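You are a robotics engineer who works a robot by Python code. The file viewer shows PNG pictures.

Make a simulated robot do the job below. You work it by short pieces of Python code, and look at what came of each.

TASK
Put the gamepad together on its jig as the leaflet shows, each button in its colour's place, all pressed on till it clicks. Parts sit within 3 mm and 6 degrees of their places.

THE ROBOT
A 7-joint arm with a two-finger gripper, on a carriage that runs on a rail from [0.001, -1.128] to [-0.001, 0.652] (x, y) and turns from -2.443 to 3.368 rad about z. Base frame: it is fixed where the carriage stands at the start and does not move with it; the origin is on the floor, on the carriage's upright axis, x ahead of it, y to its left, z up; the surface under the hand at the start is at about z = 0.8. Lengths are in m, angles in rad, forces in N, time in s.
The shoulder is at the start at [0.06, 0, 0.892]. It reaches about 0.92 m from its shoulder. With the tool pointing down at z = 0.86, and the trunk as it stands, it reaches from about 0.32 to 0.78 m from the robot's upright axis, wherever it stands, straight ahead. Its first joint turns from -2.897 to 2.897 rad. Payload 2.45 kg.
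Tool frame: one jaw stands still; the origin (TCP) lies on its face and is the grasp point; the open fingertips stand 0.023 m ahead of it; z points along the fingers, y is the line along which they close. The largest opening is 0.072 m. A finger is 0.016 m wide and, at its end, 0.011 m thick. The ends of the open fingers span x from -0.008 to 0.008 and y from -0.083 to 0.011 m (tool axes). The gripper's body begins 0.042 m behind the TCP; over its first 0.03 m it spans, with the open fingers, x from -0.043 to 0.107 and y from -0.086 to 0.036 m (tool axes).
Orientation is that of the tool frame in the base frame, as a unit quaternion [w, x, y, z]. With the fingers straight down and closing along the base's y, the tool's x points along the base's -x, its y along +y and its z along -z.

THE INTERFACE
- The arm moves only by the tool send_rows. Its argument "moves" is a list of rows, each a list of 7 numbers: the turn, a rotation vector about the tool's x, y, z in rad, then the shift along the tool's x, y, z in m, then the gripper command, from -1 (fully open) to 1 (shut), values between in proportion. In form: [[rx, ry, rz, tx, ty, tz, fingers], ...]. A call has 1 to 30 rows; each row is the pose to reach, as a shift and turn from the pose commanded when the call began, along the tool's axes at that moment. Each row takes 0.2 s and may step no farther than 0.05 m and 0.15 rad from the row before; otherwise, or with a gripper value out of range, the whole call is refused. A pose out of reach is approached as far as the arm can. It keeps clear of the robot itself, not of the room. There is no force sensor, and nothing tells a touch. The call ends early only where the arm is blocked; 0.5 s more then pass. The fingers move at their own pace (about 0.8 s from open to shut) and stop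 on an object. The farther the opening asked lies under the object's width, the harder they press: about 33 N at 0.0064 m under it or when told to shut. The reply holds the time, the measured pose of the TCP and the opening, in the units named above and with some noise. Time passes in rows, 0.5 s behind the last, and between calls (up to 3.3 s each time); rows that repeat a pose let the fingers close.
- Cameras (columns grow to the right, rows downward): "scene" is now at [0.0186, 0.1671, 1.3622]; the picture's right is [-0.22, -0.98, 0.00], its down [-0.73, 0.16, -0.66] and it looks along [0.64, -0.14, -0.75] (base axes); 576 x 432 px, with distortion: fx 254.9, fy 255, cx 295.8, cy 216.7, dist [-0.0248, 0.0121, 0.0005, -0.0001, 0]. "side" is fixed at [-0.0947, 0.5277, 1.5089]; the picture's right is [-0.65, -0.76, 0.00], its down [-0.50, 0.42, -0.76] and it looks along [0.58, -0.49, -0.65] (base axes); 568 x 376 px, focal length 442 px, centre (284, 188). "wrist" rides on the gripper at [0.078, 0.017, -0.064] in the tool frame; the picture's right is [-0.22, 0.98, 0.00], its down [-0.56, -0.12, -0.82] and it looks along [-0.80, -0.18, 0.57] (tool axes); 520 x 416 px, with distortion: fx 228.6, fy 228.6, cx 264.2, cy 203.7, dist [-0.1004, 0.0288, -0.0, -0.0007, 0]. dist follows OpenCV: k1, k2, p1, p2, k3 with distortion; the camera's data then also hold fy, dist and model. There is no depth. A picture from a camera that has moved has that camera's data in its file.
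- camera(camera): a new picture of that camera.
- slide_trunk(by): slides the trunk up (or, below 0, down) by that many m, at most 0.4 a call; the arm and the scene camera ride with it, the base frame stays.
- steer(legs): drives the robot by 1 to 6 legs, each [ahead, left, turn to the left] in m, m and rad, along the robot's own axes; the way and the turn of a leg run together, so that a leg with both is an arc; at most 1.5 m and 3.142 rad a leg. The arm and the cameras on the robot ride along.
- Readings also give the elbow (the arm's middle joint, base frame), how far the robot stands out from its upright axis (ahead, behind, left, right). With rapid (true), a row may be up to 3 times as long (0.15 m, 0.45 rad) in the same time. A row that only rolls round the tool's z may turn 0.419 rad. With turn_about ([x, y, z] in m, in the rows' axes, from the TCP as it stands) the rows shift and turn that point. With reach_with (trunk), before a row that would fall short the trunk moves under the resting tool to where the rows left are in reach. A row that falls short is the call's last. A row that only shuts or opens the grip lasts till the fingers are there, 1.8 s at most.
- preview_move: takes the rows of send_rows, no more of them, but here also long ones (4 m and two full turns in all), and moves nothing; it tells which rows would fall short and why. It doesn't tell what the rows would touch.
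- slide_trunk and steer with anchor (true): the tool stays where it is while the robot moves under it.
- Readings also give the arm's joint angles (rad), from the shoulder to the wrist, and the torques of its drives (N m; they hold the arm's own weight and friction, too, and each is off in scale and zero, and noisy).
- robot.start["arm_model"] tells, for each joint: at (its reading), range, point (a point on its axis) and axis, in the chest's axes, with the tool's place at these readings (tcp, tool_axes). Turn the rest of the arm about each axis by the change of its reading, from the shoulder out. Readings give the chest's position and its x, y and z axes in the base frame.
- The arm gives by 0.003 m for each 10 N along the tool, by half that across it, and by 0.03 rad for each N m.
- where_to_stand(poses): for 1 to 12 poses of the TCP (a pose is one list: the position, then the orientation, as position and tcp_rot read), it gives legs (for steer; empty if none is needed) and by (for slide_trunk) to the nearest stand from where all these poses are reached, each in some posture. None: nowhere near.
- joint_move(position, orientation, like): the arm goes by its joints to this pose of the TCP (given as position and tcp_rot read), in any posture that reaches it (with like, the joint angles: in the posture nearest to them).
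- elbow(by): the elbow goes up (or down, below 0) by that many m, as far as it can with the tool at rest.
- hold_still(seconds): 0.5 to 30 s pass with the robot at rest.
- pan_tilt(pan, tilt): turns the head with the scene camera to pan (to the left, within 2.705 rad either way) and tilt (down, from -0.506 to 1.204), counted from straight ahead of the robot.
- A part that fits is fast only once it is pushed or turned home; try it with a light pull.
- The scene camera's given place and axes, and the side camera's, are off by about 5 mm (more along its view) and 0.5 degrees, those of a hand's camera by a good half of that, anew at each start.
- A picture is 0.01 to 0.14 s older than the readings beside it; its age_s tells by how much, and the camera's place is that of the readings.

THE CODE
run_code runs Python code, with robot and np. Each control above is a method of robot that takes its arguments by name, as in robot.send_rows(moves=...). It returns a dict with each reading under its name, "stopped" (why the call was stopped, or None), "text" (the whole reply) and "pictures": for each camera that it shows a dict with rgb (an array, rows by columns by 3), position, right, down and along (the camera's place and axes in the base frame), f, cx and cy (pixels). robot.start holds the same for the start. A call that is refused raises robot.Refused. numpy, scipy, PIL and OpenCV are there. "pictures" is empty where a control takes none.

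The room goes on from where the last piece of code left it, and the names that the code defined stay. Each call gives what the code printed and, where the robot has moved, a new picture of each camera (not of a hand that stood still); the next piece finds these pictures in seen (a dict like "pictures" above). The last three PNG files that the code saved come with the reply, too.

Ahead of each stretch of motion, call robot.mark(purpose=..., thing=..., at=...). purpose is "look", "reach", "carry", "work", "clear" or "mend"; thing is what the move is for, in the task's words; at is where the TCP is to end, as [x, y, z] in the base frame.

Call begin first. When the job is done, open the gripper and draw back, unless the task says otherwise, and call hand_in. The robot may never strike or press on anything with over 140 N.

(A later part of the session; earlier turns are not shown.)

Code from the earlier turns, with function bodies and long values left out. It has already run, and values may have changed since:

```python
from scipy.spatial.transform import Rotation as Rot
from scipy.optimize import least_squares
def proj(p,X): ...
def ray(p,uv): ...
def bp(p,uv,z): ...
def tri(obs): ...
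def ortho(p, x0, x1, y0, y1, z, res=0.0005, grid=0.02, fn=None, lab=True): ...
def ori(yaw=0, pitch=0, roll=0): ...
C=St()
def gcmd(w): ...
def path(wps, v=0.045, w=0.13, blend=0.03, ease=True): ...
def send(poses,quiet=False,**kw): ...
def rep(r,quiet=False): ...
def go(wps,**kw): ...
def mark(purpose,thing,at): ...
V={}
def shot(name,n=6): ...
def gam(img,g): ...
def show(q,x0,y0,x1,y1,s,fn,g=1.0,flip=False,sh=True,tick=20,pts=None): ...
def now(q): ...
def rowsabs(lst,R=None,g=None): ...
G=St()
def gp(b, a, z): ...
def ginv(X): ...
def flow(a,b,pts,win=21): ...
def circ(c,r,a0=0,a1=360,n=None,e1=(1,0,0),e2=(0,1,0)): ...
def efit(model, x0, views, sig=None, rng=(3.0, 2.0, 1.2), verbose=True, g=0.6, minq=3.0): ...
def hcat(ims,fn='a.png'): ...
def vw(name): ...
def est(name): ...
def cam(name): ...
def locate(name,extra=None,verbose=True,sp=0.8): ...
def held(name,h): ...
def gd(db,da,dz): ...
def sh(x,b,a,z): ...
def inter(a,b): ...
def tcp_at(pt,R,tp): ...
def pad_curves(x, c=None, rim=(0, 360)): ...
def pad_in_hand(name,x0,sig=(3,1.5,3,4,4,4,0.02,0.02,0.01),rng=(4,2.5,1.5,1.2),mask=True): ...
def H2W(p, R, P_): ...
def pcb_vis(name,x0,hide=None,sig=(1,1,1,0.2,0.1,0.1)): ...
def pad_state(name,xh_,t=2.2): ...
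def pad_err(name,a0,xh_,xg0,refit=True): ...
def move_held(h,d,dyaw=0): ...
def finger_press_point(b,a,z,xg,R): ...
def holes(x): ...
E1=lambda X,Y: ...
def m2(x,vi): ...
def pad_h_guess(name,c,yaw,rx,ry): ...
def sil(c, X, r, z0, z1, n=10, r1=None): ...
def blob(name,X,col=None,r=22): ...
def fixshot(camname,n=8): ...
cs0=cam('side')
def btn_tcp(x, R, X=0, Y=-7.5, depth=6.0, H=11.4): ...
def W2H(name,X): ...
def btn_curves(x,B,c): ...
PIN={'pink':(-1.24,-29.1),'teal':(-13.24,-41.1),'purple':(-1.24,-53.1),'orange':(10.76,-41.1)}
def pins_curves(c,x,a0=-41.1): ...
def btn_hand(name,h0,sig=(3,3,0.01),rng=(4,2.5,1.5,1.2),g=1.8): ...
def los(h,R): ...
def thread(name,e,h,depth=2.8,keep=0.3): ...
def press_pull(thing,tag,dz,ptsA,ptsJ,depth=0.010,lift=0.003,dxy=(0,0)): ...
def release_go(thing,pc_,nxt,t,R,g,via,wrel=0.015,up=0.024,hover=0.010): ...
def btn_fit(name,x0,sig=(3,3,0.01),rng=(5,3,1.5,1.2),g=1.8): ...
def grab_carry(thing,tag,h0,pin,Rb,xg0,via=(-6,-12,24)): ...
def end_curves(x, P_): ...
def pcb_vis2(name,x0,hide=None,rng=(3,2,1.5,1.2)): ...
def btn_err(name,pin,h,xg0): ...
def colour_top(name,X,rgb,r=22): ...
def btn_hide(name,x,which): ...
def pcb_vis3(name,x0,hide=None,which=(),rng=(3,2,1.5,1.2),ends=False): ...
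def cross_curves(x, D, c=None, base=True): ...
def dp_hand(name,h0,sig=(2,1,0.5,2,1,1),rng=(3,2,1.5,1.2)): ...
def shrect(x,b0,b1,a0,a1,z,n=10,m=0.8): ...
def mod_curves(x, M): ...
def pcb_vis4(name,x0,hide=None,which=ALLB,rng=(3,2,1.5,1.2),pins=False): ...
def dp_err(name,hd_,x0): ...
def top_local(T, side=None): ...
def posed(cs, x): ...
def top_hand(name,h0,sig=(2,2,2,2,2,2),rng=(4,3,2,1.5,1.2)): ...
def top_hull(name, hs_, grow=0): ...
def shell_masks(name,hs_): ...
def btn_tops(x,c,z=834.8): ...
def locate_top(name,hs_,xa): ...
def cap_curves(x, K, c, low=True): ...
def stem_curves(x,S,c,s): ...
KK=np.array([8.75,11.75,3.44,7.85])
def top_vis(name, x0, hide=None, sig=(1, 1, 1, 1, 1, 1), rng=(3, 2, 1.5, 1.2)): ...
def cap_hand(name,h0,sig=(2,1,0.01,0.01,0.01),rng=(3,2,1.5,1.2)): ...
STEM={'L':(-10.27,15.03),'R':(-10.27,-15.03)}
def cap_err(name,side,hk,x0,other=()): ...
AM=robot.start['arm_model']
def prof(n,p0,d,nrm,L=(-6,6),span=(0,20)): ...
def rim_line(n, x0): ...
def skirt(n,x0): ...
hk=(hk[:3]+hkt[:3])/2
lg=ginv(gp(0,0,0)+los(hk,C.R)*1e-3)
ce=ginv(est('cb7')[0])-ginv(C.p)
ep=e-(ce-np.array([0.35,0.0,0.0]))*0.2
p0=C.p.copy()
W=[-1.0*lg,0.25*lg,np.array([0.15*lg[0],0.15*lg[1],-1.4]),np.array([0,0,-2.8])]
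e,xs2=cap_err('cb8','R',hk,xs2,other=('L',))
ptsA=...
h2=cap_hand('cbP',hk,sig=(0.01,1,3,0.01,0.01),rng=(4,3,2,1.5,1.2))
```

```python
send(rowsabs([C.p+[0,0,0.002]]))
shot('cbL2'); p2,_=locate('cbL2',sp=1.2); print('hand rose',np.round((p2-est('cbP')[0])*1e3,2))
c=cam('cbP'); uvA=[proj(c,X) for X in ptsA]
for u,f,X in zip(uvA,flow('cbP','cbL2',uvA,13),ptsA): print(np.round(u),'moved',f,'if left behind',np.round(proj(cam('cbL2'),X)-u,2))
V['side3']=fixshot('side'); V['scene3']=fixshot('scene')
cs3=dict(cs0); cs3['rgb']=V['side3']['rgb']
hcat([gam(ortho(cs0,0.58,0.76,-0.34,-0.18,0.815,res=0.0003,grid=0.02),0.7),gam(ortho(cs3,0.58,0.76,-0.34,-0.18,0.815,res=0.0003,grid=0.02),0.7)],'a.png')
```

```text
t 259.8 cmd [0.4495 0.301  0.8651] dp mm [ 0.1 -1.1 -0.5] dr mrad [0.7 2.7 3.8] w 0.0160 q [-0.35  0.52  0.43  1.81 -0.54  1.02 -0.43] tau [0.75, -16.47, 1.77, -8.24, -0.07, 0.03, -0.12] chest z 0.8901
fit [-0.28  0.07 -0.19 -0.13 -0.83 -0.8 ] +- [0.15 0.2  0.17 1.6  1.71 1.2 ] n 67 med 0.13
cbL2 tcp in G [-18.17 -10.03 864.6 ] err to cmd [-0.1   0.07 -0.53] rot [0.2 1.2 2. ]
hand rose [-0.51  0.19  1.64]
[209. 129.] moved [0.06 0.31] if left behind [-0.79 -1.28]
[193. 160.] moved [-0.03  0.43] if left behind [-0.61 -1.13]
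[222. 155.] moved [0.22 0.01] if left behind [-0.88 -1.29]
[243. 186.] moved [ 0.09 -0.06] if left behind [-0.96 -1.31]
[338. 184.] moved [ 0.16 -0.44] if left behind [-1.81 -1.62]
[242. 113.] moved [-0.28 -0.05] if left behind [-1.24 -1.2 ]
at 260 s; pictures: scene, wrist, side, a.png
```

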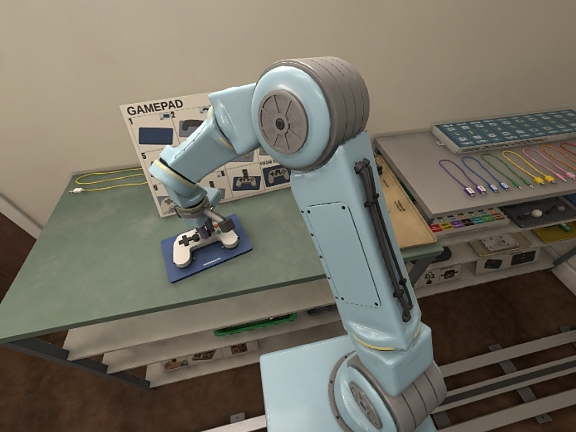

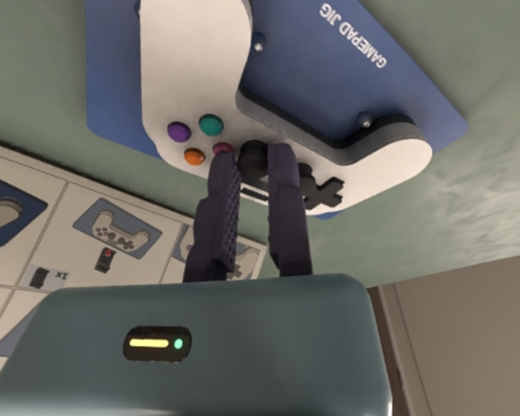

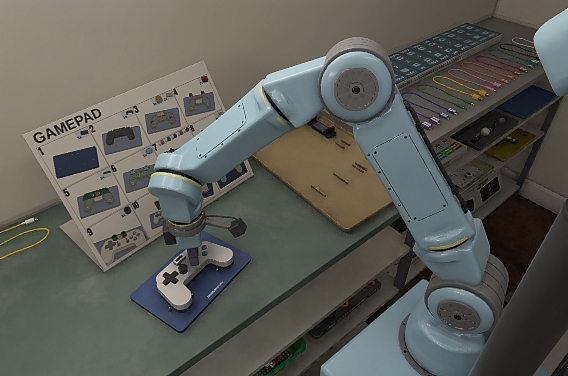

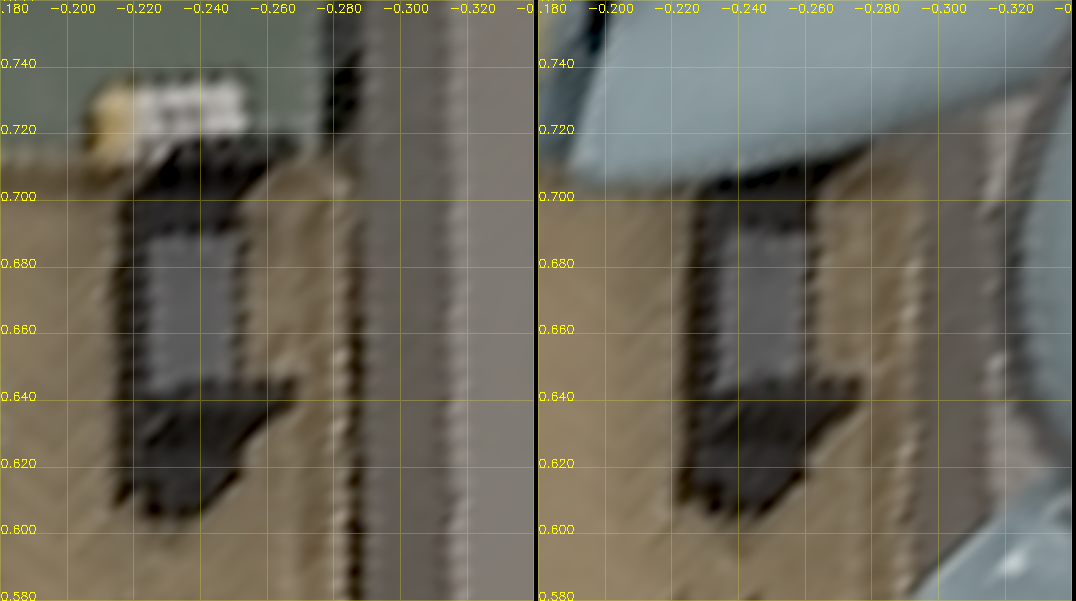

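```python
show(V['pe1'],0,185,80,245,14,'a.png',0.55,tick=10)
show(V['bt1'],120,0,270,135,8,'b.png',0.55,tick=10)
hcat([show(V['bt_1'],240,215,280,280,12,None,0.55,tick=10),show(V['pe2'],0,200,75,255,10,None,0.55,tick=10)],'c.png')
```

```text
at 260 s; pictures: a.png, b.png, c.png
```

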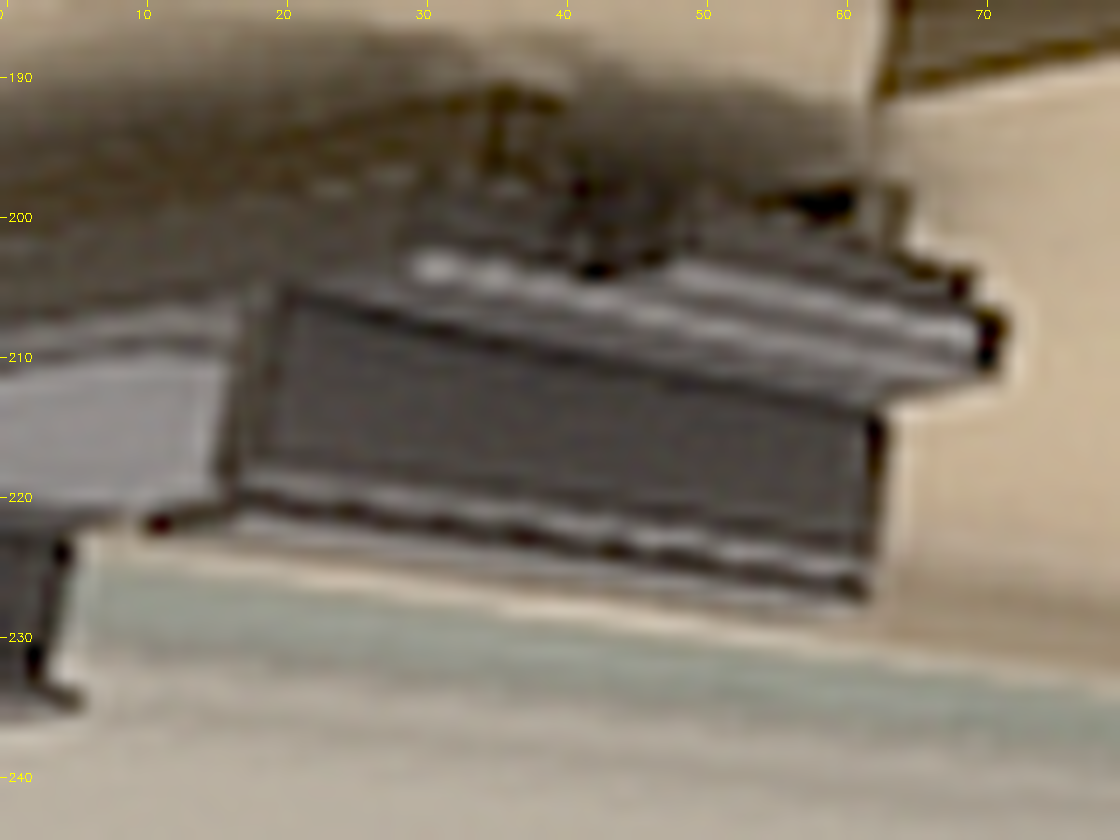

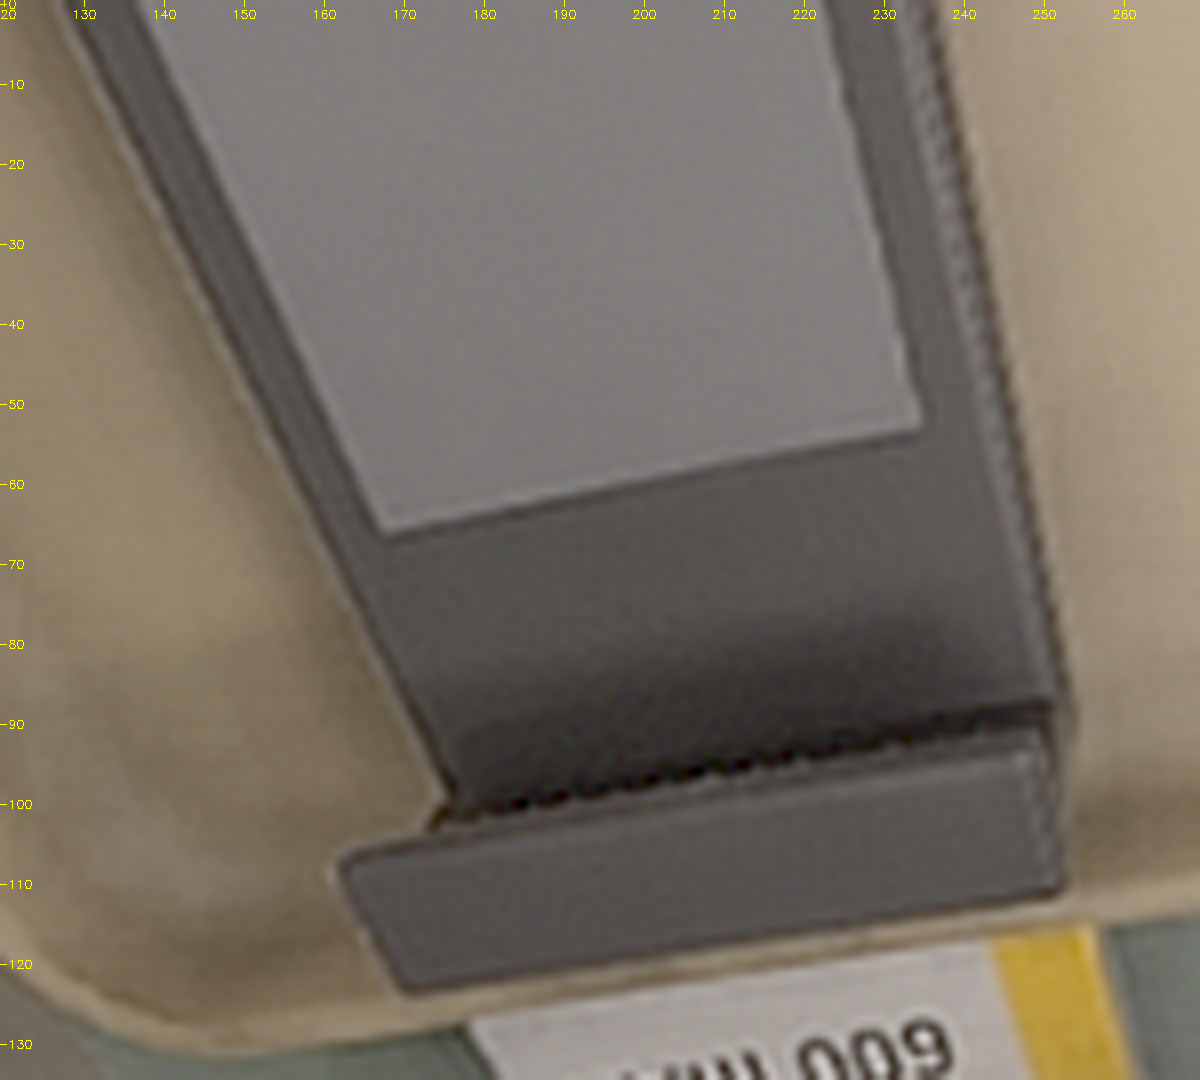

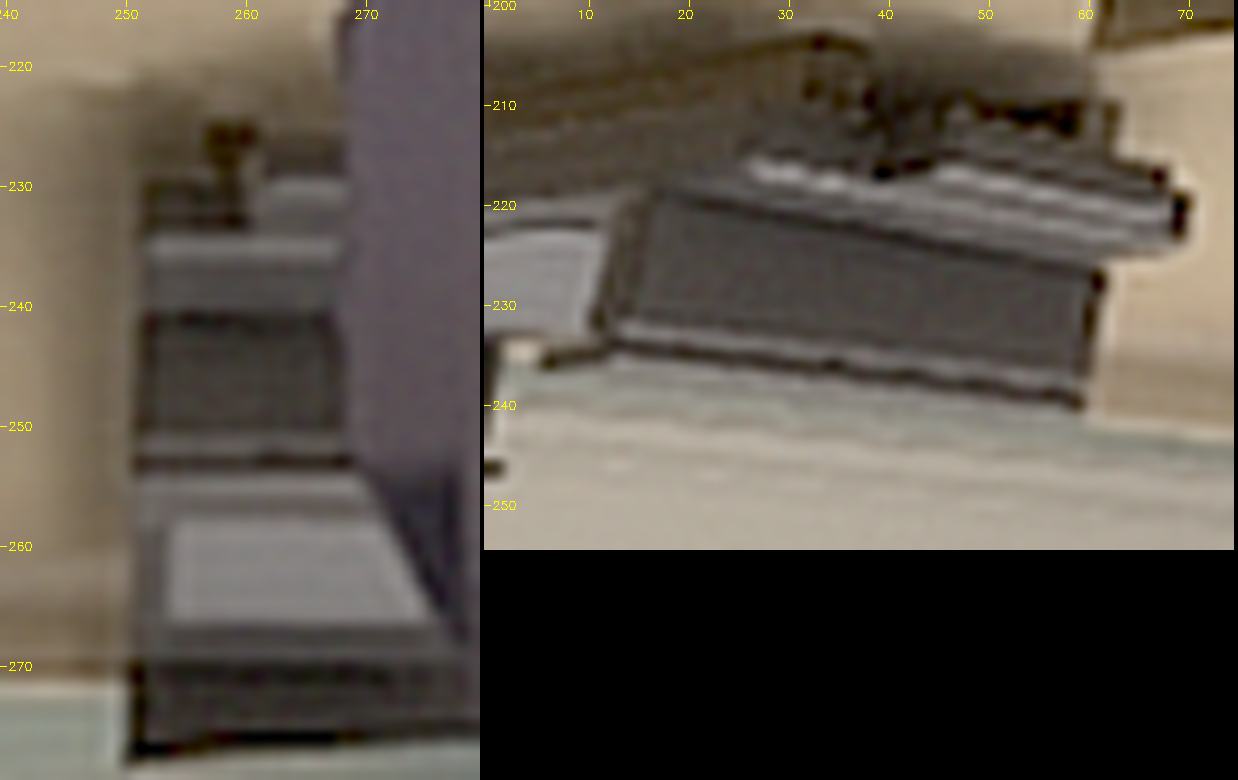

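```python
def on_y(n,uv,y):
    c=cam(n); v=ray(c,np.array(uv,float))[0]; t_=(y*1e-3-c['position'][1])/v[1]; return np.round((c['position']+v*t_)*1e3,1)
print(tri([(cam('bt1'),np.array([249.5,93.])),(cam('pe1'),np.array([5.5,234.7]))]))
for z in(0.826,0.828,0.830): print(z,np.round(bp(cam('bt1'),np.array([[249.5,93],[161.5,107],[170,124],[253,111]]),z)*1e3,1).tolist())
for z in(0.813,0.815,0.817): print(z,np.round(bp(cam('bt1'),np.array([[235,53],[167.5,66.5],[175,96],[130,5],[238,10],[250,80]]),z)*1e3,1).tolist())
for nm,uv,y in(('plate corner top R',(29.5,204),-254),('plate corner bottom R',(30.5,197.5),-254),('lip foot R',(19.5,205.5),-254),('lip foot R inner',(16.5,206),-254),('lip top R',(17,221.3),-254),('hook end R',(9.5,222.8),-254),('rib foot',(35.5,190.8),-250),
    ('plate corner top L',(71,210.5),-220),('plate bottom L',(71.5,206),-220),('lip foot L',(63,213.8),-220),('lip top L',(61.8,227.8),-220),('tongue top R',(47.5,204.2),-246),('tongue root R',(41.5,204.8),-246),('tongue bottom R',(48.5,198.7),-246),('tongue bottom L',(69.3,203.5),-228),('tongue top L',(69,208.7),-228)):
    print(nm,on_y('pe1',uv,y))
```

```text
(array([ 0.6963, -0.2207,  0.8287]), [array([ 0.13, -0.13]), array([-0.1 ,  0.02])])
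0.826 [[697.8, -221.2, 826.0], [697.5, -255.7, 826.0], [705.4, -256.1, 826.0], [705.2, -221.3, 826.0]]
0.828 [[696.7, -220.9, 828.0], [696.5, -254.6, 828.0], [704.1, -254.9, 828.0], [704.0, -221.0, 828.0]]
0.83 [[695.7, -220.6, 830.0], [695.4, -253.4, 830.0], [702.9, -253.7, 830.0], [702.8, -220.7, 830.0]]
0.813 [[688.2, -225.3, 813.0], [688.4, -252.4, 813.0], [700.5, -254.9, 813.0], [668.0, -255.4, 813.0], [675.3, -221.1, 813.0], [699.2, -221.8, 813.0]]
0.815 [[687.5, -224.9, 815.0], [687.7, -251.4, 815.0], [699.6, -253.9, 815.0], [667.7, -254.4, 815.0], [674.9, -220.8, 815.0], [698.2, -221.5, 815.0]]
0.817 [[686.8, -224.6, 817.0], [687.0, -250.5, 817.0], [698.6, -252.9, 817.0], [667.5, -253.4, 817.0], [674.5, -220.6, 817.0], [697.3, -221.3, 817.0]]
plate corner top R [ 614.2 -254.   817.2]
plate corner bottom R [ 614.6 -254.   812. ]
lip foot R [ 624.7 -254.   817. ]
lip foot R inner [ 627.9 -254.   817. ]
lip top R [ 623.6 -254.   829.4]
hook end R [ 631.3 -254.   829.7]
rib foot [ 617.5 -250.   805. ]
plate corner top L [ 617.4 -220.   814.2]
plate bottom L [ 617.6 -220.   810. ]
lip foot L [ 626.7 -220.   816.2]
lip top L [ 625.5 -220.   829.1]
tongue top R [ 607.8 -246.   816.2]
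tongue root R [ 614.3 -246.   815.8]
tongue bottom R [ 607.8 -246.   811.7]
tongue bottom L [ 609.6 -228.   810.8]
tongue top L [ 609.1 -228.   815.5]
at 260 s; pictures: none, as the robot has not moved
```

```python
AT=np.array(AM['at']); AP=np.array(AM['point']); AX=np.array(AM['axis']); AX/=np.linalg.norm(AX,axis=1,keepdims=True); RNG=np.array(AM['range'])
def FK(q,chest):
    R=np.eye(3); t=np.zeros(3); pts=[]
    for i in range(7):
        pts.append(R@AP[i]+t+chest); Ri=Rot.from_rotvec(AX[i]*(q[i]-AT[i])).as_matrix(); t=t+R@(AP[i]-Ri@AP[i]); R=R@Ri
    return R@np.array(AM['tcp'])+t+chest,R@np.array(AM['tool_axes']).T,np.array(pts)
l=C.log[-1]; p_,R_,pts=FK(l['q'],l['chest']); print(p_,l['pm'],Rot.from_matrix(R_@l['Rm'].T).magnitude())
def IK(p,R,q0,chest,wq=0.02):
    def f(q):
        a,B,_=FK(q,chest); return np.r_[(a-p)*10,Rot.from_matrix(B@R.T).as_rotvec()*3,(q-q0)*wq*np.array([1,1,2,1,1,1,0.7])]
    s=least_squares(f,np.clip(q0,RNG[:,0]+1e-3,RNG[:,1]-1e-3),bounds=(RNG[:,0],RNG[:,1])); return s.x,np.linalg.norm(s.fun[:6])
def follow(poses,q,chest,every=3):
    for i,(p,R,g) in enumerate(poses):
        q,e_=IK(p,R,q,chest)
        if i%every==0 or i==len(poses)-1: print(i,np.round(p,3),np.round(q,2),'err %.3f'%e_,'elbow',np.round(FK(q,chest)[2][4],2),'wrist',np.round(FK(q,chest)[2][5],2))
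    return q
th=10; ug=45
Rpick=ori(178.5,th); tip=np.array([0.6165+ug*1e-3,-0.2475,0.8135]); tp=tip-Rpick@np.array([0,-0.0185,0.020])
ps1=path([(C.p+[0,0,0.025],None,None),(tp+[0,0.02,0.05],Rpick,None),(tp,Rpick,None)]); q1=follow(ps1,l['q'],l['chest'])
show(V['bt_1'],0,0,220,300,3,'a.png',0.7); show(V['bo1'],0,130,260,310,4,'b.png',0.7)
```

```text
[0.4481 0.3014 0.8628] [0.4496 0.2999 0.8646] 0.002676873625677986
0 [0.451 0.298 0.888] [-0.34  0.49  0.43  1.77 -0.54  1.09 -0.49] err 0.000 elbow [0.34 0.16 1.2 ] wrist [0.45 0.3  1.07]
3 [0.49  0.199 0.889] [-0.09  0.45  0.44  1.83 -0.47  1.07 -1.12] err 0.000 elbow [0.35 0.09 1.21] wrist [0.49 0.19 1.07]
6 [0.53  0.097 0.888] [ 0.13  0.48  0.43  1.78 -0.47  1.13 -1.77] err 0.000 elbow [0.38 0.02 1.2 ] wrist [0.54 0.09 1.07]
9 [ 0.569 -0.004  0.886] [ 0.31  0.57  0.42  1.64 -0.54  1.27 -2.4 ] err 0.000 elbow [ 0.41 -0.05  1.19] wrist [ 0.59 -0.01  1.07]
12 [ 0.609 -0.105  0.885] [ 0.44  0.7   0.42  1.39 -0.68  1.47 -3.  ] err 0.000 elbow [ 0.44 -0.12  1.16] wrist [ 0.63 -0.11  1.06]
15 [ 0.649 -0.206  0.884] [ 0.9   1.07  1.29  1.39 -1.57  1.75 -3.  ] err 0.739 elbow [ 0.42 -0.25  1.08] wrist [ 0.63 -0.17  1.04]
18 [ 0.664 -0.266  0.833] [ 0.93  1.1   1.16  1.44 -1.57  1.51 -3.  ] err 1.149 elbow [ 0.42 -0.27  1.05] wrist [ 0.62 -0.2   0.99]
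at 260 s; pictures: a.png, b.png
```

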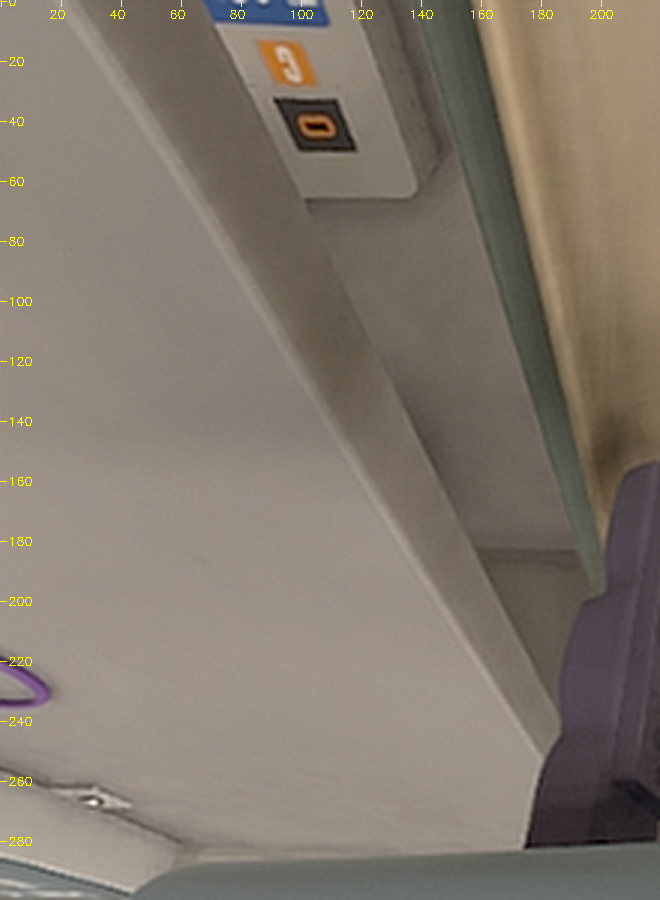

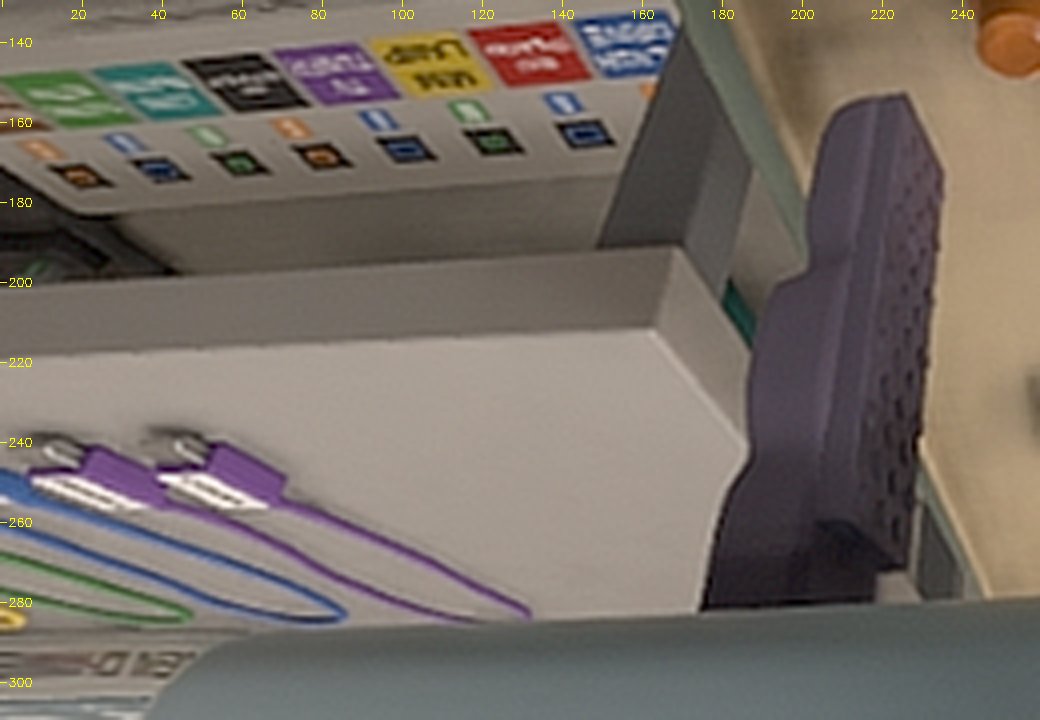

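```python
obs=[('bt_1',(62,65)),('bt_1',(150,205)),('bo1',(163.5,212)),('bo1',(185,240))]
def f(x):
    r=[]
    for n,uv in obs:
        c=cam(n); v=ray(c,np.array(uv,float))[0]; d=np.array([1,x[2],0]); nn_=np.cross(v,d); r.append((np.array([0.5,x[0],x[1]])-c['position'])@nn_/np.linalg.norm(nn_)*1e3)
    for x_ in(0.6,0.7):
        X=np.array([x_,-0.316,0.815]); v=X-cs0['position']; d=np.array([1,x[2],0]); nn_=np.cross(v,d); r.append((np.array([0.5,x[0],x[1]])-cs0['position'])@nn_/np.linalg.norm(nn_)*1e3*0.3)
    return r
s=least_squares(f,[-0.33,0.8,0]); print('bench edge',s.x,np.round(s.fun,1))
chest=l['chest']
Rpl=ori(G.yaw+180-0.4,-(90-th)); hp_=np.array([0,-0.017,0.020])
tpl=sh(xs2,14.8,0,838.3+ug)-Rpl@hp_
rng_=np.random.default_rng(0)
for nm,(p_,R_) in(('pick',(tp,Rpick)),('place',(tpl,Rpl))):
    S=[]
    for k in range(40):
        q0=np.r_[0.55 if nm=='pick' else -0.7,0.9 if nm=='pick' else 0.2,rng_.uniform(-0.6,0.6),1.0 if nm=='pick' else 2.2,rng_.uniform(-2.8,2.8,3)]
        q,e_=IK(p_,R_,q0,chest,wq=0.002)
        if e_<0.003: S.append(q)
    S=sorted(S,key=lambda q:(q[5]>0,round(q[6]/2),q[2])); print(nm,len(S))
    for q in S[::2]: print('  ',np.round(q,2),'elbow',np.round(FK(q,chest)[2][4],2))
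```

```text
bench edge [-0.3431  0.7926  0.0033] [-0.7  0.4  0.7 -0.3 -0.1 -0.2]
pick 26
   [ 0.31  1.05 -0.25  0.81 -2.45 -1.76  0.09] elbow [ 0.51 -0.17  1.07]
   [ 0.71  1.21  1.07  0.81  2.86 -2.05  0.69] elbow [ 0.48 -0.26  1.03]
   [ 0.71  1.21  1.07  0.81  2.86 -2.05  0.69] elbow [ 0.48 -0.26  1.03]
   [ 0.71  1.21  1.07  0.81  2.86 -2.05  0.69] elbow [ 0.48 -0.26  1.03]
   [ 0.71  1.21  1.07  0.81  2.86 -2.05  0.69] elbow [ 0.48 -0.26  1.03]
   [ 0.71  1.21  1.07  0.81  2.86 -2.05  0.69] elbow [ 0.48 -0.26  1.03]
   [ 0.11  1.16 -0.9   0.81  0.09  1.91  1.84] elbow [ 0.53 -0.12  1.04]
   [ 0.27  1.06 -0.36  0.81 -0.31  1.77  2.1 ] elbow [ 0.51 -0.16  1.07]
   [ 0.28  1.05 -0.32  0.81 -0.34  1.77  2.11] elbow [ 0.51 -0.16  1.07]
   [ 0.31  1.05 -0.25  0.81 -0.4   1.76  2.14] elbow [ 0.51 -0.17  1.07]
   [ 0.39  1.04 -0.01  0.81 -0.6   1.76  2.24] elbow [ 0.5  -0.18  1.07]
   [ 0.45  1.04  0.15  0.81 -0.73  1.77  2.29] elbow [ 0.5  -0.2   1.07]
   [ 0.46  1.04  0.17  0.81 -0.75  1.77  2.3 ] elbow [ 0.5  -0.2   1.07]
place 30
   [-1.16  0.55 -0.41  2.4   0.9  -1.29 -2.72] elbow [0.22 0.25 1.13]
   [-1.03  0.52 -0.25  2.4   0.94 -1.34 -2.78] elbow [0.24 0.23 1.13]
   [-0.84  0.51 -0.02  2.4   1.   -1.42 -2.86] elbow [0.26 0.22 1.13]
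   [-0.78  0.51  0.05  2.4   1.01 -1.44 -2.88] elbow [0.26 0.21 1.13]
   [ 1.34 -1.47  1.54  2.4  -0.   -1.01 -1.23] elbow [0.11 0.37 0.93]
   [ 0.07  0.95  1.21  2.4   1.26 -2.09  3.  ] elbow [0.38 0.11 1.06]
   [ 0.07  0.95  1.21  2.4   1.26 -2.09  3.  ] elbow [0.38 0.11 1.06]
   [ 0.07  0.95  1.21  2.4   1.26 -2.09  3.  ] elbow [0.38 0.11 1.06]
   [ 0.07  0.95  1.21  2.4   1.26 -2.09  3.  ] elbow [0.38 0.11 1.06]
   [ 0.07  0.95  1.21  2.4   1.26 -2.09  3.  ] elbow [0.38 0.11 1.06]
   [ 0.07  0.95  1.21  2.4   1.26 -2.09  3.  ] elbow [0.38 0.11 1.06]
   [ 0.11  1.08  1.32  2.4   2.86  2.22 -1.78] elbow [0.4  0.09 1.03]
   [-1.79  1.19 -1.41  2.4   2.86  0.95  0.96] elbow [0.12 0.36 1.  ]
   [-1.79  1.19 -1.41  2.4   2.86  0.95  0.96] elbow [0.12 0.36 1.  ]
   [-1.79  1.19 -1.41  2.4   2.86  0.95  0.96] elbow [0.12 0.36 1.  ]
at 260 s; pictures: none, as the robot has not moved
```

```python
def IK3(p,R,q0,chest,q3):
    def f(x):
        q=np.r_[x[:2],q3,x[2:]]; a,B,_=FK(q,chest); return np.r_[(a-p)*10,Rot.from_matrix(B@R.T).as_rotvec()*3]
    s=least_squares(f,np.delete(q0,2),method='lm'); return np.r_[s.x[:2],q3,s.x[2:]],np.linalg.norm(s.fun)
for th in(5,15):
    Rpl=ori(G.yaw+180-0.4,-(90-th)); tpl=sh(xs2,14.8,0,838.3+ug)-Rpl@hp_
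    for cy in(0,-0.1,-0.2):
      for cz in(0.892,1.0):
        ch=np.array([0,cy,cz]); out=[]
        for q3 in(-0.6,0,0.6):
            qa,e1=IK3(tpl,Rpl,np.array([-0.84,0.51,0,2.3,1.0,-1.42,3.4]),ch,q3)
            qb,e2=IK3(tpl,Rpl,np.array([-0.84,0.51,0,2.3,-2.9,1.42,-0.5]),ch,q3)
            out.append('q3 %.1f q4 %.2f A %s B %s'%(q3,qa[3],np.round(qa[4:],2),np.round(qb[4:],2)))
        print(th,cy,cz,' | '.join(out))
```

```text
5 0 0.892 q3 -0.6 q4 2.42 A [ 0.92 -1.37  3.75] B [-3.    1.37 -0.17] | q3 0.0 q4 2.42 A [ 1.06 -1.61  3.53] B [-3.04  1.61 -0.57] | q3 0.6 q4 2.42 A [ 1.16 -1.86  3.35] B [-3.16  1.86 -0.97]
5 0 1.0 q3 -0.6 q4 2.37 A [ 1.05 -1.54  4.09] B [-3.    1.54  0.04] | q3 0.0 q4 2.37 A [ 1.19 -1.92  3.83] B [-3.2   1.92 -0.56] | q3 0.6 q4 2.37 A [ 1.26 -2.31  3.59] B [-3.58  2.31 -1.24]
5 -0.1 0.892 q3 -0.6 q4 2.16 A [ 1.08 -1.14  3.51] B [-2.69  1.14 -0.25] | q3 0.0 q4 2.16 A [ 1.2  -1.46  3.33] B [-2.79  1.46 -0.66] | q3 0.6 q4 2.16 A [ 1.27 -1.79  3.19] B [-2.99  1.79 -1.07]
5 -0.1 1.0 q3 -0.6 q4 2.12 A [ 1.13 -1.24  3.78] B [-2.7   1.24 -0.05] | q3 0.0 q4 2.12 A [ 1.25 -1.68  3.57] B [-2.91  1.68 -0.58] | q3 0.6 q4 2.12 A [ 1.28 -2.1   3.39] B [-3.29  2.1  -1.18]
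5 -0.2 0.892 q3 -0.6 q4 1.85 A [ 1.28 -0.96  3.22] B [-2.37  0.96 -0.43] | q3 0.0 q4 1.85 A [ 1.33 -1.35  3.09] B [-2.57  1.35 -0.81] | q3 0.6 q4 1.85 A [ 1.33 -1.73  2.99] B [-2.87  1.73 -1.21]
5 -0.2 1.0 q3 -0.6 q4 1.81 A [ 1.3  -1.03  3.45] B [-2.39  1.03 -0.24] | q3 0.0 q4 1.81 A [ 1.32 -1.49  3.31] B [-2.68  1.49 -0.7 ] | q3 0.6 q4 1.81 A [ 1.28 -1.93  3.17] B [-3.11  1.93 -1.22]
15 0 0.892 q3 -0.6 q4 2.39 A [ 0.79 -1.07  3.56] B [-2.93  1.07 -0.16] | q3 0.0 q4 2.39 A [ 0.97 -1.27  3.33] B [-2.88  1.27 -0.52] | q3 0.6 q4 2.39 A [ 1.11 -1.49  3.15] B [-2.9   1.49 -0.86]
15 0 1.0 q3 -0.6 q4 2.38 A [ 0.84 -1.29  3.94] B [-3.03  1.29  0.08] | q3 0.0 q4 2.38 A [ 1.02 -1.58  3.62] B [-3.06  1.58 -0.46] | q3 0.6 q4 2.38 A [ 1.14 -1.91  3.37] B [-3.23  1.91 -1.  ]
15 -0.1 0.892 q3 -0.6 q4 2.13 A [ 1.01 -0.88  3.33] B [-2.59  0.88 -0.27] | q3 0.0 q4 2.13 A [ 1.18 -1.17  3.12] B [-2.6   1.17 -0.66] | q3 0.6 q4 2.13 A [ 1.28 -1.48  2.99] B [-2.72  1.48 -1.01]
15 -0.1 1.0 q3 -0.6 q4 2.13 A [ 0.98 -1.01  3.67] B [-2.7   1.01 -0.01] | q3 0.0 q4 2.13 A [ 1.15 -1.38  3.4 ] B [-2.77  1.38 -0.53] | q3 0.6 q4 2.13 A [ 1.24 -1.77  3.21] B [-3.    1.77 -1.03]
15 -0.2 0.892 q3 -0.6 q4 1.83 A [ 1.31 -0.72  3.  ] B [-2.21  0.72 -0.51] | q3 0.0 q4 1.83 A [ 1.37 -1.1   2.88] B [-2.36  1.1  -0.85] | q3 0.6 q4 1.83 A [ 1.39 -1.48  2.8 ] B [-2.61  1.48 -1.19]
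15 -0.2 1.0 q3 -0.6 q4 1.82 A [ 1.22 -0.79  3.31] B [-2.33  0.79 -0.24] | q3 0.0 q4 1.82 A [ 1.3  -1.23  3.14] B [-2.52  1.23 -0.69] | q3 0.6 q4 1.82 A [ 1.3  -1.66  3.  ] B [-2.84  1.66 -1.14]
at 260 s; pictures: none, as the robot has not moved
```

```python
th=15; ug=42; cy=-0.15; ch=np.array([0,cy,0.892]); hp_=np.array([0,-0.0165,0.018])
Rpick=ori(178.5,th); gpnt=np.array([0.6165+ug*1e-3,-0.2475,0.8137]); tp=gpnt-Rpick@np.array([0,-0.022,0.018]); hov=tp+[0,0,0.045]
qh,e_=IK3(hov,Rpick,np.array([0.2,1.0,0,0.9,-0.6,1.76,2.4]),ch,0.1); print('hover',np.round(qh,2),e_)
q0=C.log[-1]['q'].copy(); q0,_=IK(C.p+[0,0,0.035],C.R,q0,l['chest'])
for s_ in np.linspace(0,1,9):
    p_,R_,pts=FK(q0+(qh-q0)*s_,ch); tipp=p_+R_@[0,0,0.024]; camc=p_+R_@[0.107,0.017,-0.042]; mv=p_+R_@[0,-0.086,-0.042]
    print('%.2f'%s_,'tip',np.round(tipp,3),'camera corner',np.round(camc,3),'far side',np.round(mv,3))
Rpl=ori(G.yaw+180-0.4,-(90-th)); tpl=sh(xs2,14.8,0,838.3+ug+20)-Rpl@hp_
p_save,R_save=C.p.copy(),C.R.copy(); C.p,C.R=tp.copy(),Rpick.copy()
mid=np.array([0.56,0.03,0.95]); 
ps2=path([(tp+[-0.005,0,0.05],None,None),(tpl+gd(-10,-15,25),Rpl,None),(tpl,Rpl,None)]); C.p,C.R=p_save,R_save
qq,_=IK3(tp,Rpick,qh,ch,0.1); qe=follow(ps2,qq,ch,every=1)
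```

```text
hover [ 0.23  0.9   0.1   0.99 -0.69  1.84  2.45] 2.1068578261337896e-15
0.00 tip [0.451 0.151 0.878] camera corner [0.384 0.066 0.944] far side [0.526 0.109 0.944]
0.12 tip [0.499 0.113 0.877] camera corner [0.4   0.075 0.946] far side [0.544 0.04  0.943]
0.25 tip [0.542 0.069 0.874] camera corner [0.439 0.088 0.946] far side [ 0.546 -0.015  0.943]
0.38 tip [0.578 0.019 0.872] camera corner [0.501 0.091 0.942] far side [ 0.541 -0.052  0.945]
0.50 tip [ 0.608 -0.035  0.868] camera corner [0.579 0.07  0.934] far side [ 0.543 -0.074  0.946]
0.62 tip [ 0.631 -0.092  0.865] camera corner [0.66  0.017 0.922] far side [ 0.557 -0.088  0.944]
0.75 tip [ 0.646 -0.151  0.861] camera corner [ 0.728 -0.067  0.909] far side [ 0.587 -0.104  0.939]
0.88 tip [ 0.655 -0.211  0.857] camera corner [ 0.769 -0.173  0.897] far side [ 0.63  -0.134  0.93 ]
1.00 tip [ 0.656 -0.269  0.853] camera corner [ 0.776 -0.29   0.889] far side [ 0.676 -0.184  0.917]
0 [ 0.66  -0.27   0.858] [ 0.23  0.9   0.1   1.04 -0.66  1.76  2.49] err 0.000 elbow [ 0.5  -0.24  1.11] wrist [ 0.71 -0.27  1.03]
1 [ 0.65  -0.25   0.883] [ 0.21  0.81  0.11  1.14 -0.6   1.68  2.54] err 0.000 elbow [ 0.48 -0.23  1.14] wrist [ 0.69 -0.25  1.06]
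2 [ 0.636 -0.208  0.887] [ 0.18  0.7   0.13  1.35 -0.47  1.41  2.69] err 0.000 elbow [ 0.45 -0.2   1.17] wrist [ 0.65 -0.21  1.07]
3 [ 0.621 -0.166  0.89 ] [ 0.14  0.6   0.15  1.52 -0.37  1.17  2.81] err 0.000 elbow [ 0.43 -0.18  1.19] wrist [ 0.62 -0.17  1.07]
4 [ 0.606 -0.124  0.894] [ 0.08  0.51  0.17  1.67 -0.3   0.95  2.94] err 0.000 elbow [ 0.4  -0.15  1.2 ] wrist [ 0.58 -0.13  1.07]
5 [ 0.591 -0.083  0.898] [-0.06  0.44  0.07  1.8  -0.18  0.73  3.  ] err 0.000 elbow [ 0.37 -0.12  1.21] wrist [ 0.54 -0.1   1.07]
6 [ 0.576 -0.041  0.901] [-0.31  0.39 -0.13  1.9   0.01  0.54  3.  ] err 0.001 elbow [ 0.34 -0.08  1.21] wrist [ 0.51 -0.06  1.07]
7 [0.561 0.001 0.905] [-0.57  0.36 -0.33  1.99  0.19  0.35  3.  ] err 0.001 elbow [ 0.32 -0.04  1.21] wrist [ 0.47 -0.02  1.06]
8 [0.546 0.043 0.909] [-0.82  0.36 -0.49  2.06  0.36  0.17  3.  ] err 0.000 elbow [ 0.29 -0.01  1.21] wrist [0.44 0.02 1.06]
9 [0.531 0.085 0.913] [-1.02  0.38 -0.6   2.1   0.53 -0.    3.  ] err 0.000 elbow [0.26 0.02 1.21] wrist [0.41 0.06 1.05]
10 [0.516 0.127 0.916] [-1.17  0.4  -0.65  2.13  0.7  -0.18  3.  ] err 0.000 elbow [0.24 0.05 1.2 ] wrist [0.38 0.09 1.03]
11 [0.501 0.168 0.92 ] [-1.28  0.44 -0.64  2.13  0.86 -0.36  3.  ] err 0.000 elbow [0.22 0.08 1.19] wrist [0.35 0.13 1.02]
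12 [0.486 0.21  0.924] [-1.33  0.48 -0.58  2.11  1.01 -0.54  3.  ] err 0.000 elbow [0.21 0.11 1.18] wrist [0.33 0.17 1.01]
13 [0.471 0.252 0.927] [-1.34  0.52 -0.48  2.07  1.14 -0.74  3.  ] err 0.001 elbow [0.2  0.13 1.17] wrist [0.31 0.21 0.99]
14 [0.463 0.289 0.919] [-1.27  0.58 -0.31  2.    1.24 -0.93  3.  ] err 0.001 elbow [0.2  0.16 1.15] wrist [0.29 0.24 0.97]
15 [0.466 0.299 0.905] [-1.21  0.61 -0.22  1.97  1.26 -0.99  3.  ] err 0.001 elbow [0.21 0.16 1.14] wrist [0.3  0.25 0.95]
at 260 s; pictures: none, as the robot has not moved
```

```python
p=np.array([*C.p[:2],0.8629])
mark('clear','thumb-stick cap',p+[0,0,0.035])
send(rowsabs([p,[*p,gcmd(0.022)]]),quiet=True)
Yv=C.R[:,1]
go([(p+Yv*0.0012+[0,0,0.035],None,gcmd(0.022))],v=0.02,ease=False)
shot('cb9'); locate('cb9',sp=1.2); c=cam('cb9')
hd_=[proj(c,np.vstack([circ(sh(xs2,*STEM[s_],830.5),0.008),circ(sh(xs2,*STEM[s_],843),0.009)])) for s_ in 'LR']
xs3=top_vis('cb9',[*xs2[:3],830.3,0,0],hd_)
for s_ in 'LR':
    o=sh(xs3,*STEM[s_],831)*1e3; r_=efit(lambda x,vi:cap_curves(x,KK,c),o,[vw('cb9')],sig=[0.05,0.05,2],rng=(2,1.5,1.2),g=1.8,minq=0.7,verbose=False); print(s_,'cap underside over the shell',round(r_[2]-xs3[3],2))
mark('reach','phone clip',tp)
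r=robot.steer(legs=[[0,-0.15,0]]); print(r['text'])
```

```text
t 261.5 cmd [0.4484 0.3016 0.8979] dp mm [ 0.1 -0.7  0. ] dr mrad [0.  0.  3.8] w 0.0220 q [-0.34  0.48  0.44  1.77 -0.54  1.11 -0.48] tau [0.81, -15.31, 1.56, -7.33, -0.03, 0.01, -0.1] chest z 0.8902
fit [-0.29 -0.04  0.04  0.36 -0.3  -1.03] +- [0.22 0.25 0.14 1.63 1.66 1.28] n 90 med 0.07
cb9 tcp in G [-19.33  -9.2  897.76] err to cmd [-0.41  0.05 -0.14] rot [ 1.3 -0.6  2.4]
fit [ -0.61  -0.19   0.32 830.72  -0.58   0.19] +- [0.1  0.08 0.08 0.17 0.35 0.21] n 204 med 0.12
L cap underside over the shell 0.94
R cap underside over the shell 0.74
t: 263.1
position: [0.4486, 0.1525, 0.8978]
tcp_rot: [0.0, -0.506, 0.862, 0.001]
grip_width: 0.022
joint angles: [-0.339, 0.476, 0.44, 1.766, -0.543, 1.114, -0.483]
joint torques: [0.46, -15.12, 0.96, -7.98, -0.14, 0.03, -0.06]
elbow: [0.2567, -0.0642, 1.2361]
trunk travel left (down, up): [-0.375, 0.215]
robot x, y, heading: [-0.0012, -0.1457, 0.003]
stands out: [0.528, 0.228, 1.012, 1.189]
chest position: [0.0014, -0.1491, 0.8922]
chest axes: [[1.0, 0.0014, 0.0], [-0.0014, 1.0, 0.0], [0.0, 0.0, 1.0]]
head pan, tilt: [-0.218, 0.852]
at 263 s; pictures: scene, wrist, side
```

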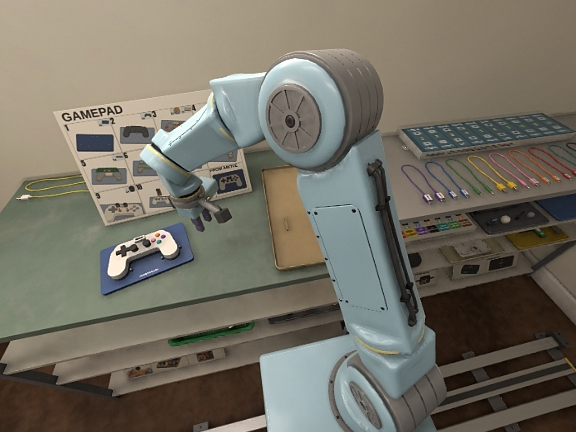

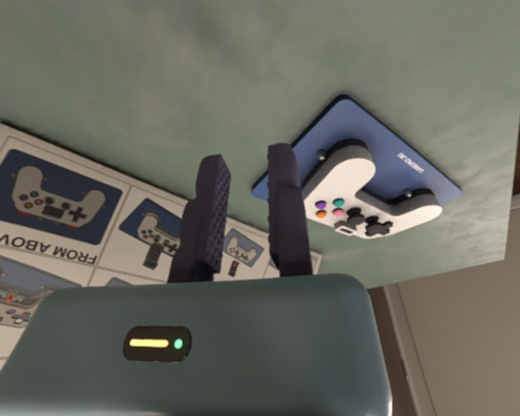

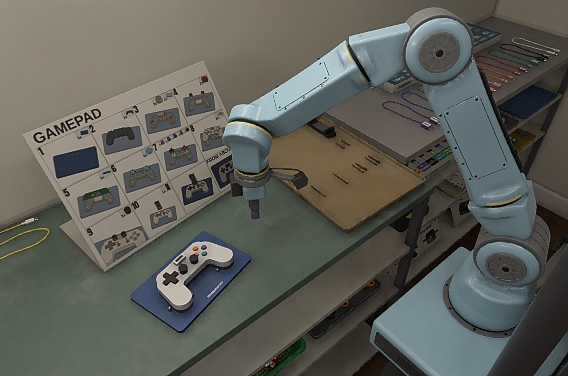

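```python
def quat(R): q=Rot.from_matrix(R).as_quat(); return [float(q[3]),float(q[0]),float(q[1]),float(q[2])]
def jmove(p,R,like):
    r=robot.joint_move(position=[float(a) for a in p],orientation=quat(R),like=[float(a) for a in like])
    C.p,C.R=np.array(p,float),R.copy(); C.last=r; rep(r); 
    if r['stopped']: print(r['text'])
    return r
r=jmove(hov,Rpick,qh)
shot('cl1'); now(V['cl1'])
show(V['cl1'],150,0,370,220,5,'a.png',0.6,tick=10)
```

```text
t 268.7 cmd [ 0.6626 -0.2696  0.8761] dp mm [ 0.5 -1.2 -0.1] dr mrad [ 4.3  3.  -2.6] w 0.0220 q [ 0.19  0.9   0.02  0.99 -0.63  1.83  2.42] tau [0.27, -22.06, -1.11, -8.68, 0.08, 0.22, -0.09] chest z 0.8926
picture reading dp [-1.3  0.3 -0.2] dr [ 2.5  0.9 -0.8]
at 269 s; pictures: scene, wrist, side, a.png
```

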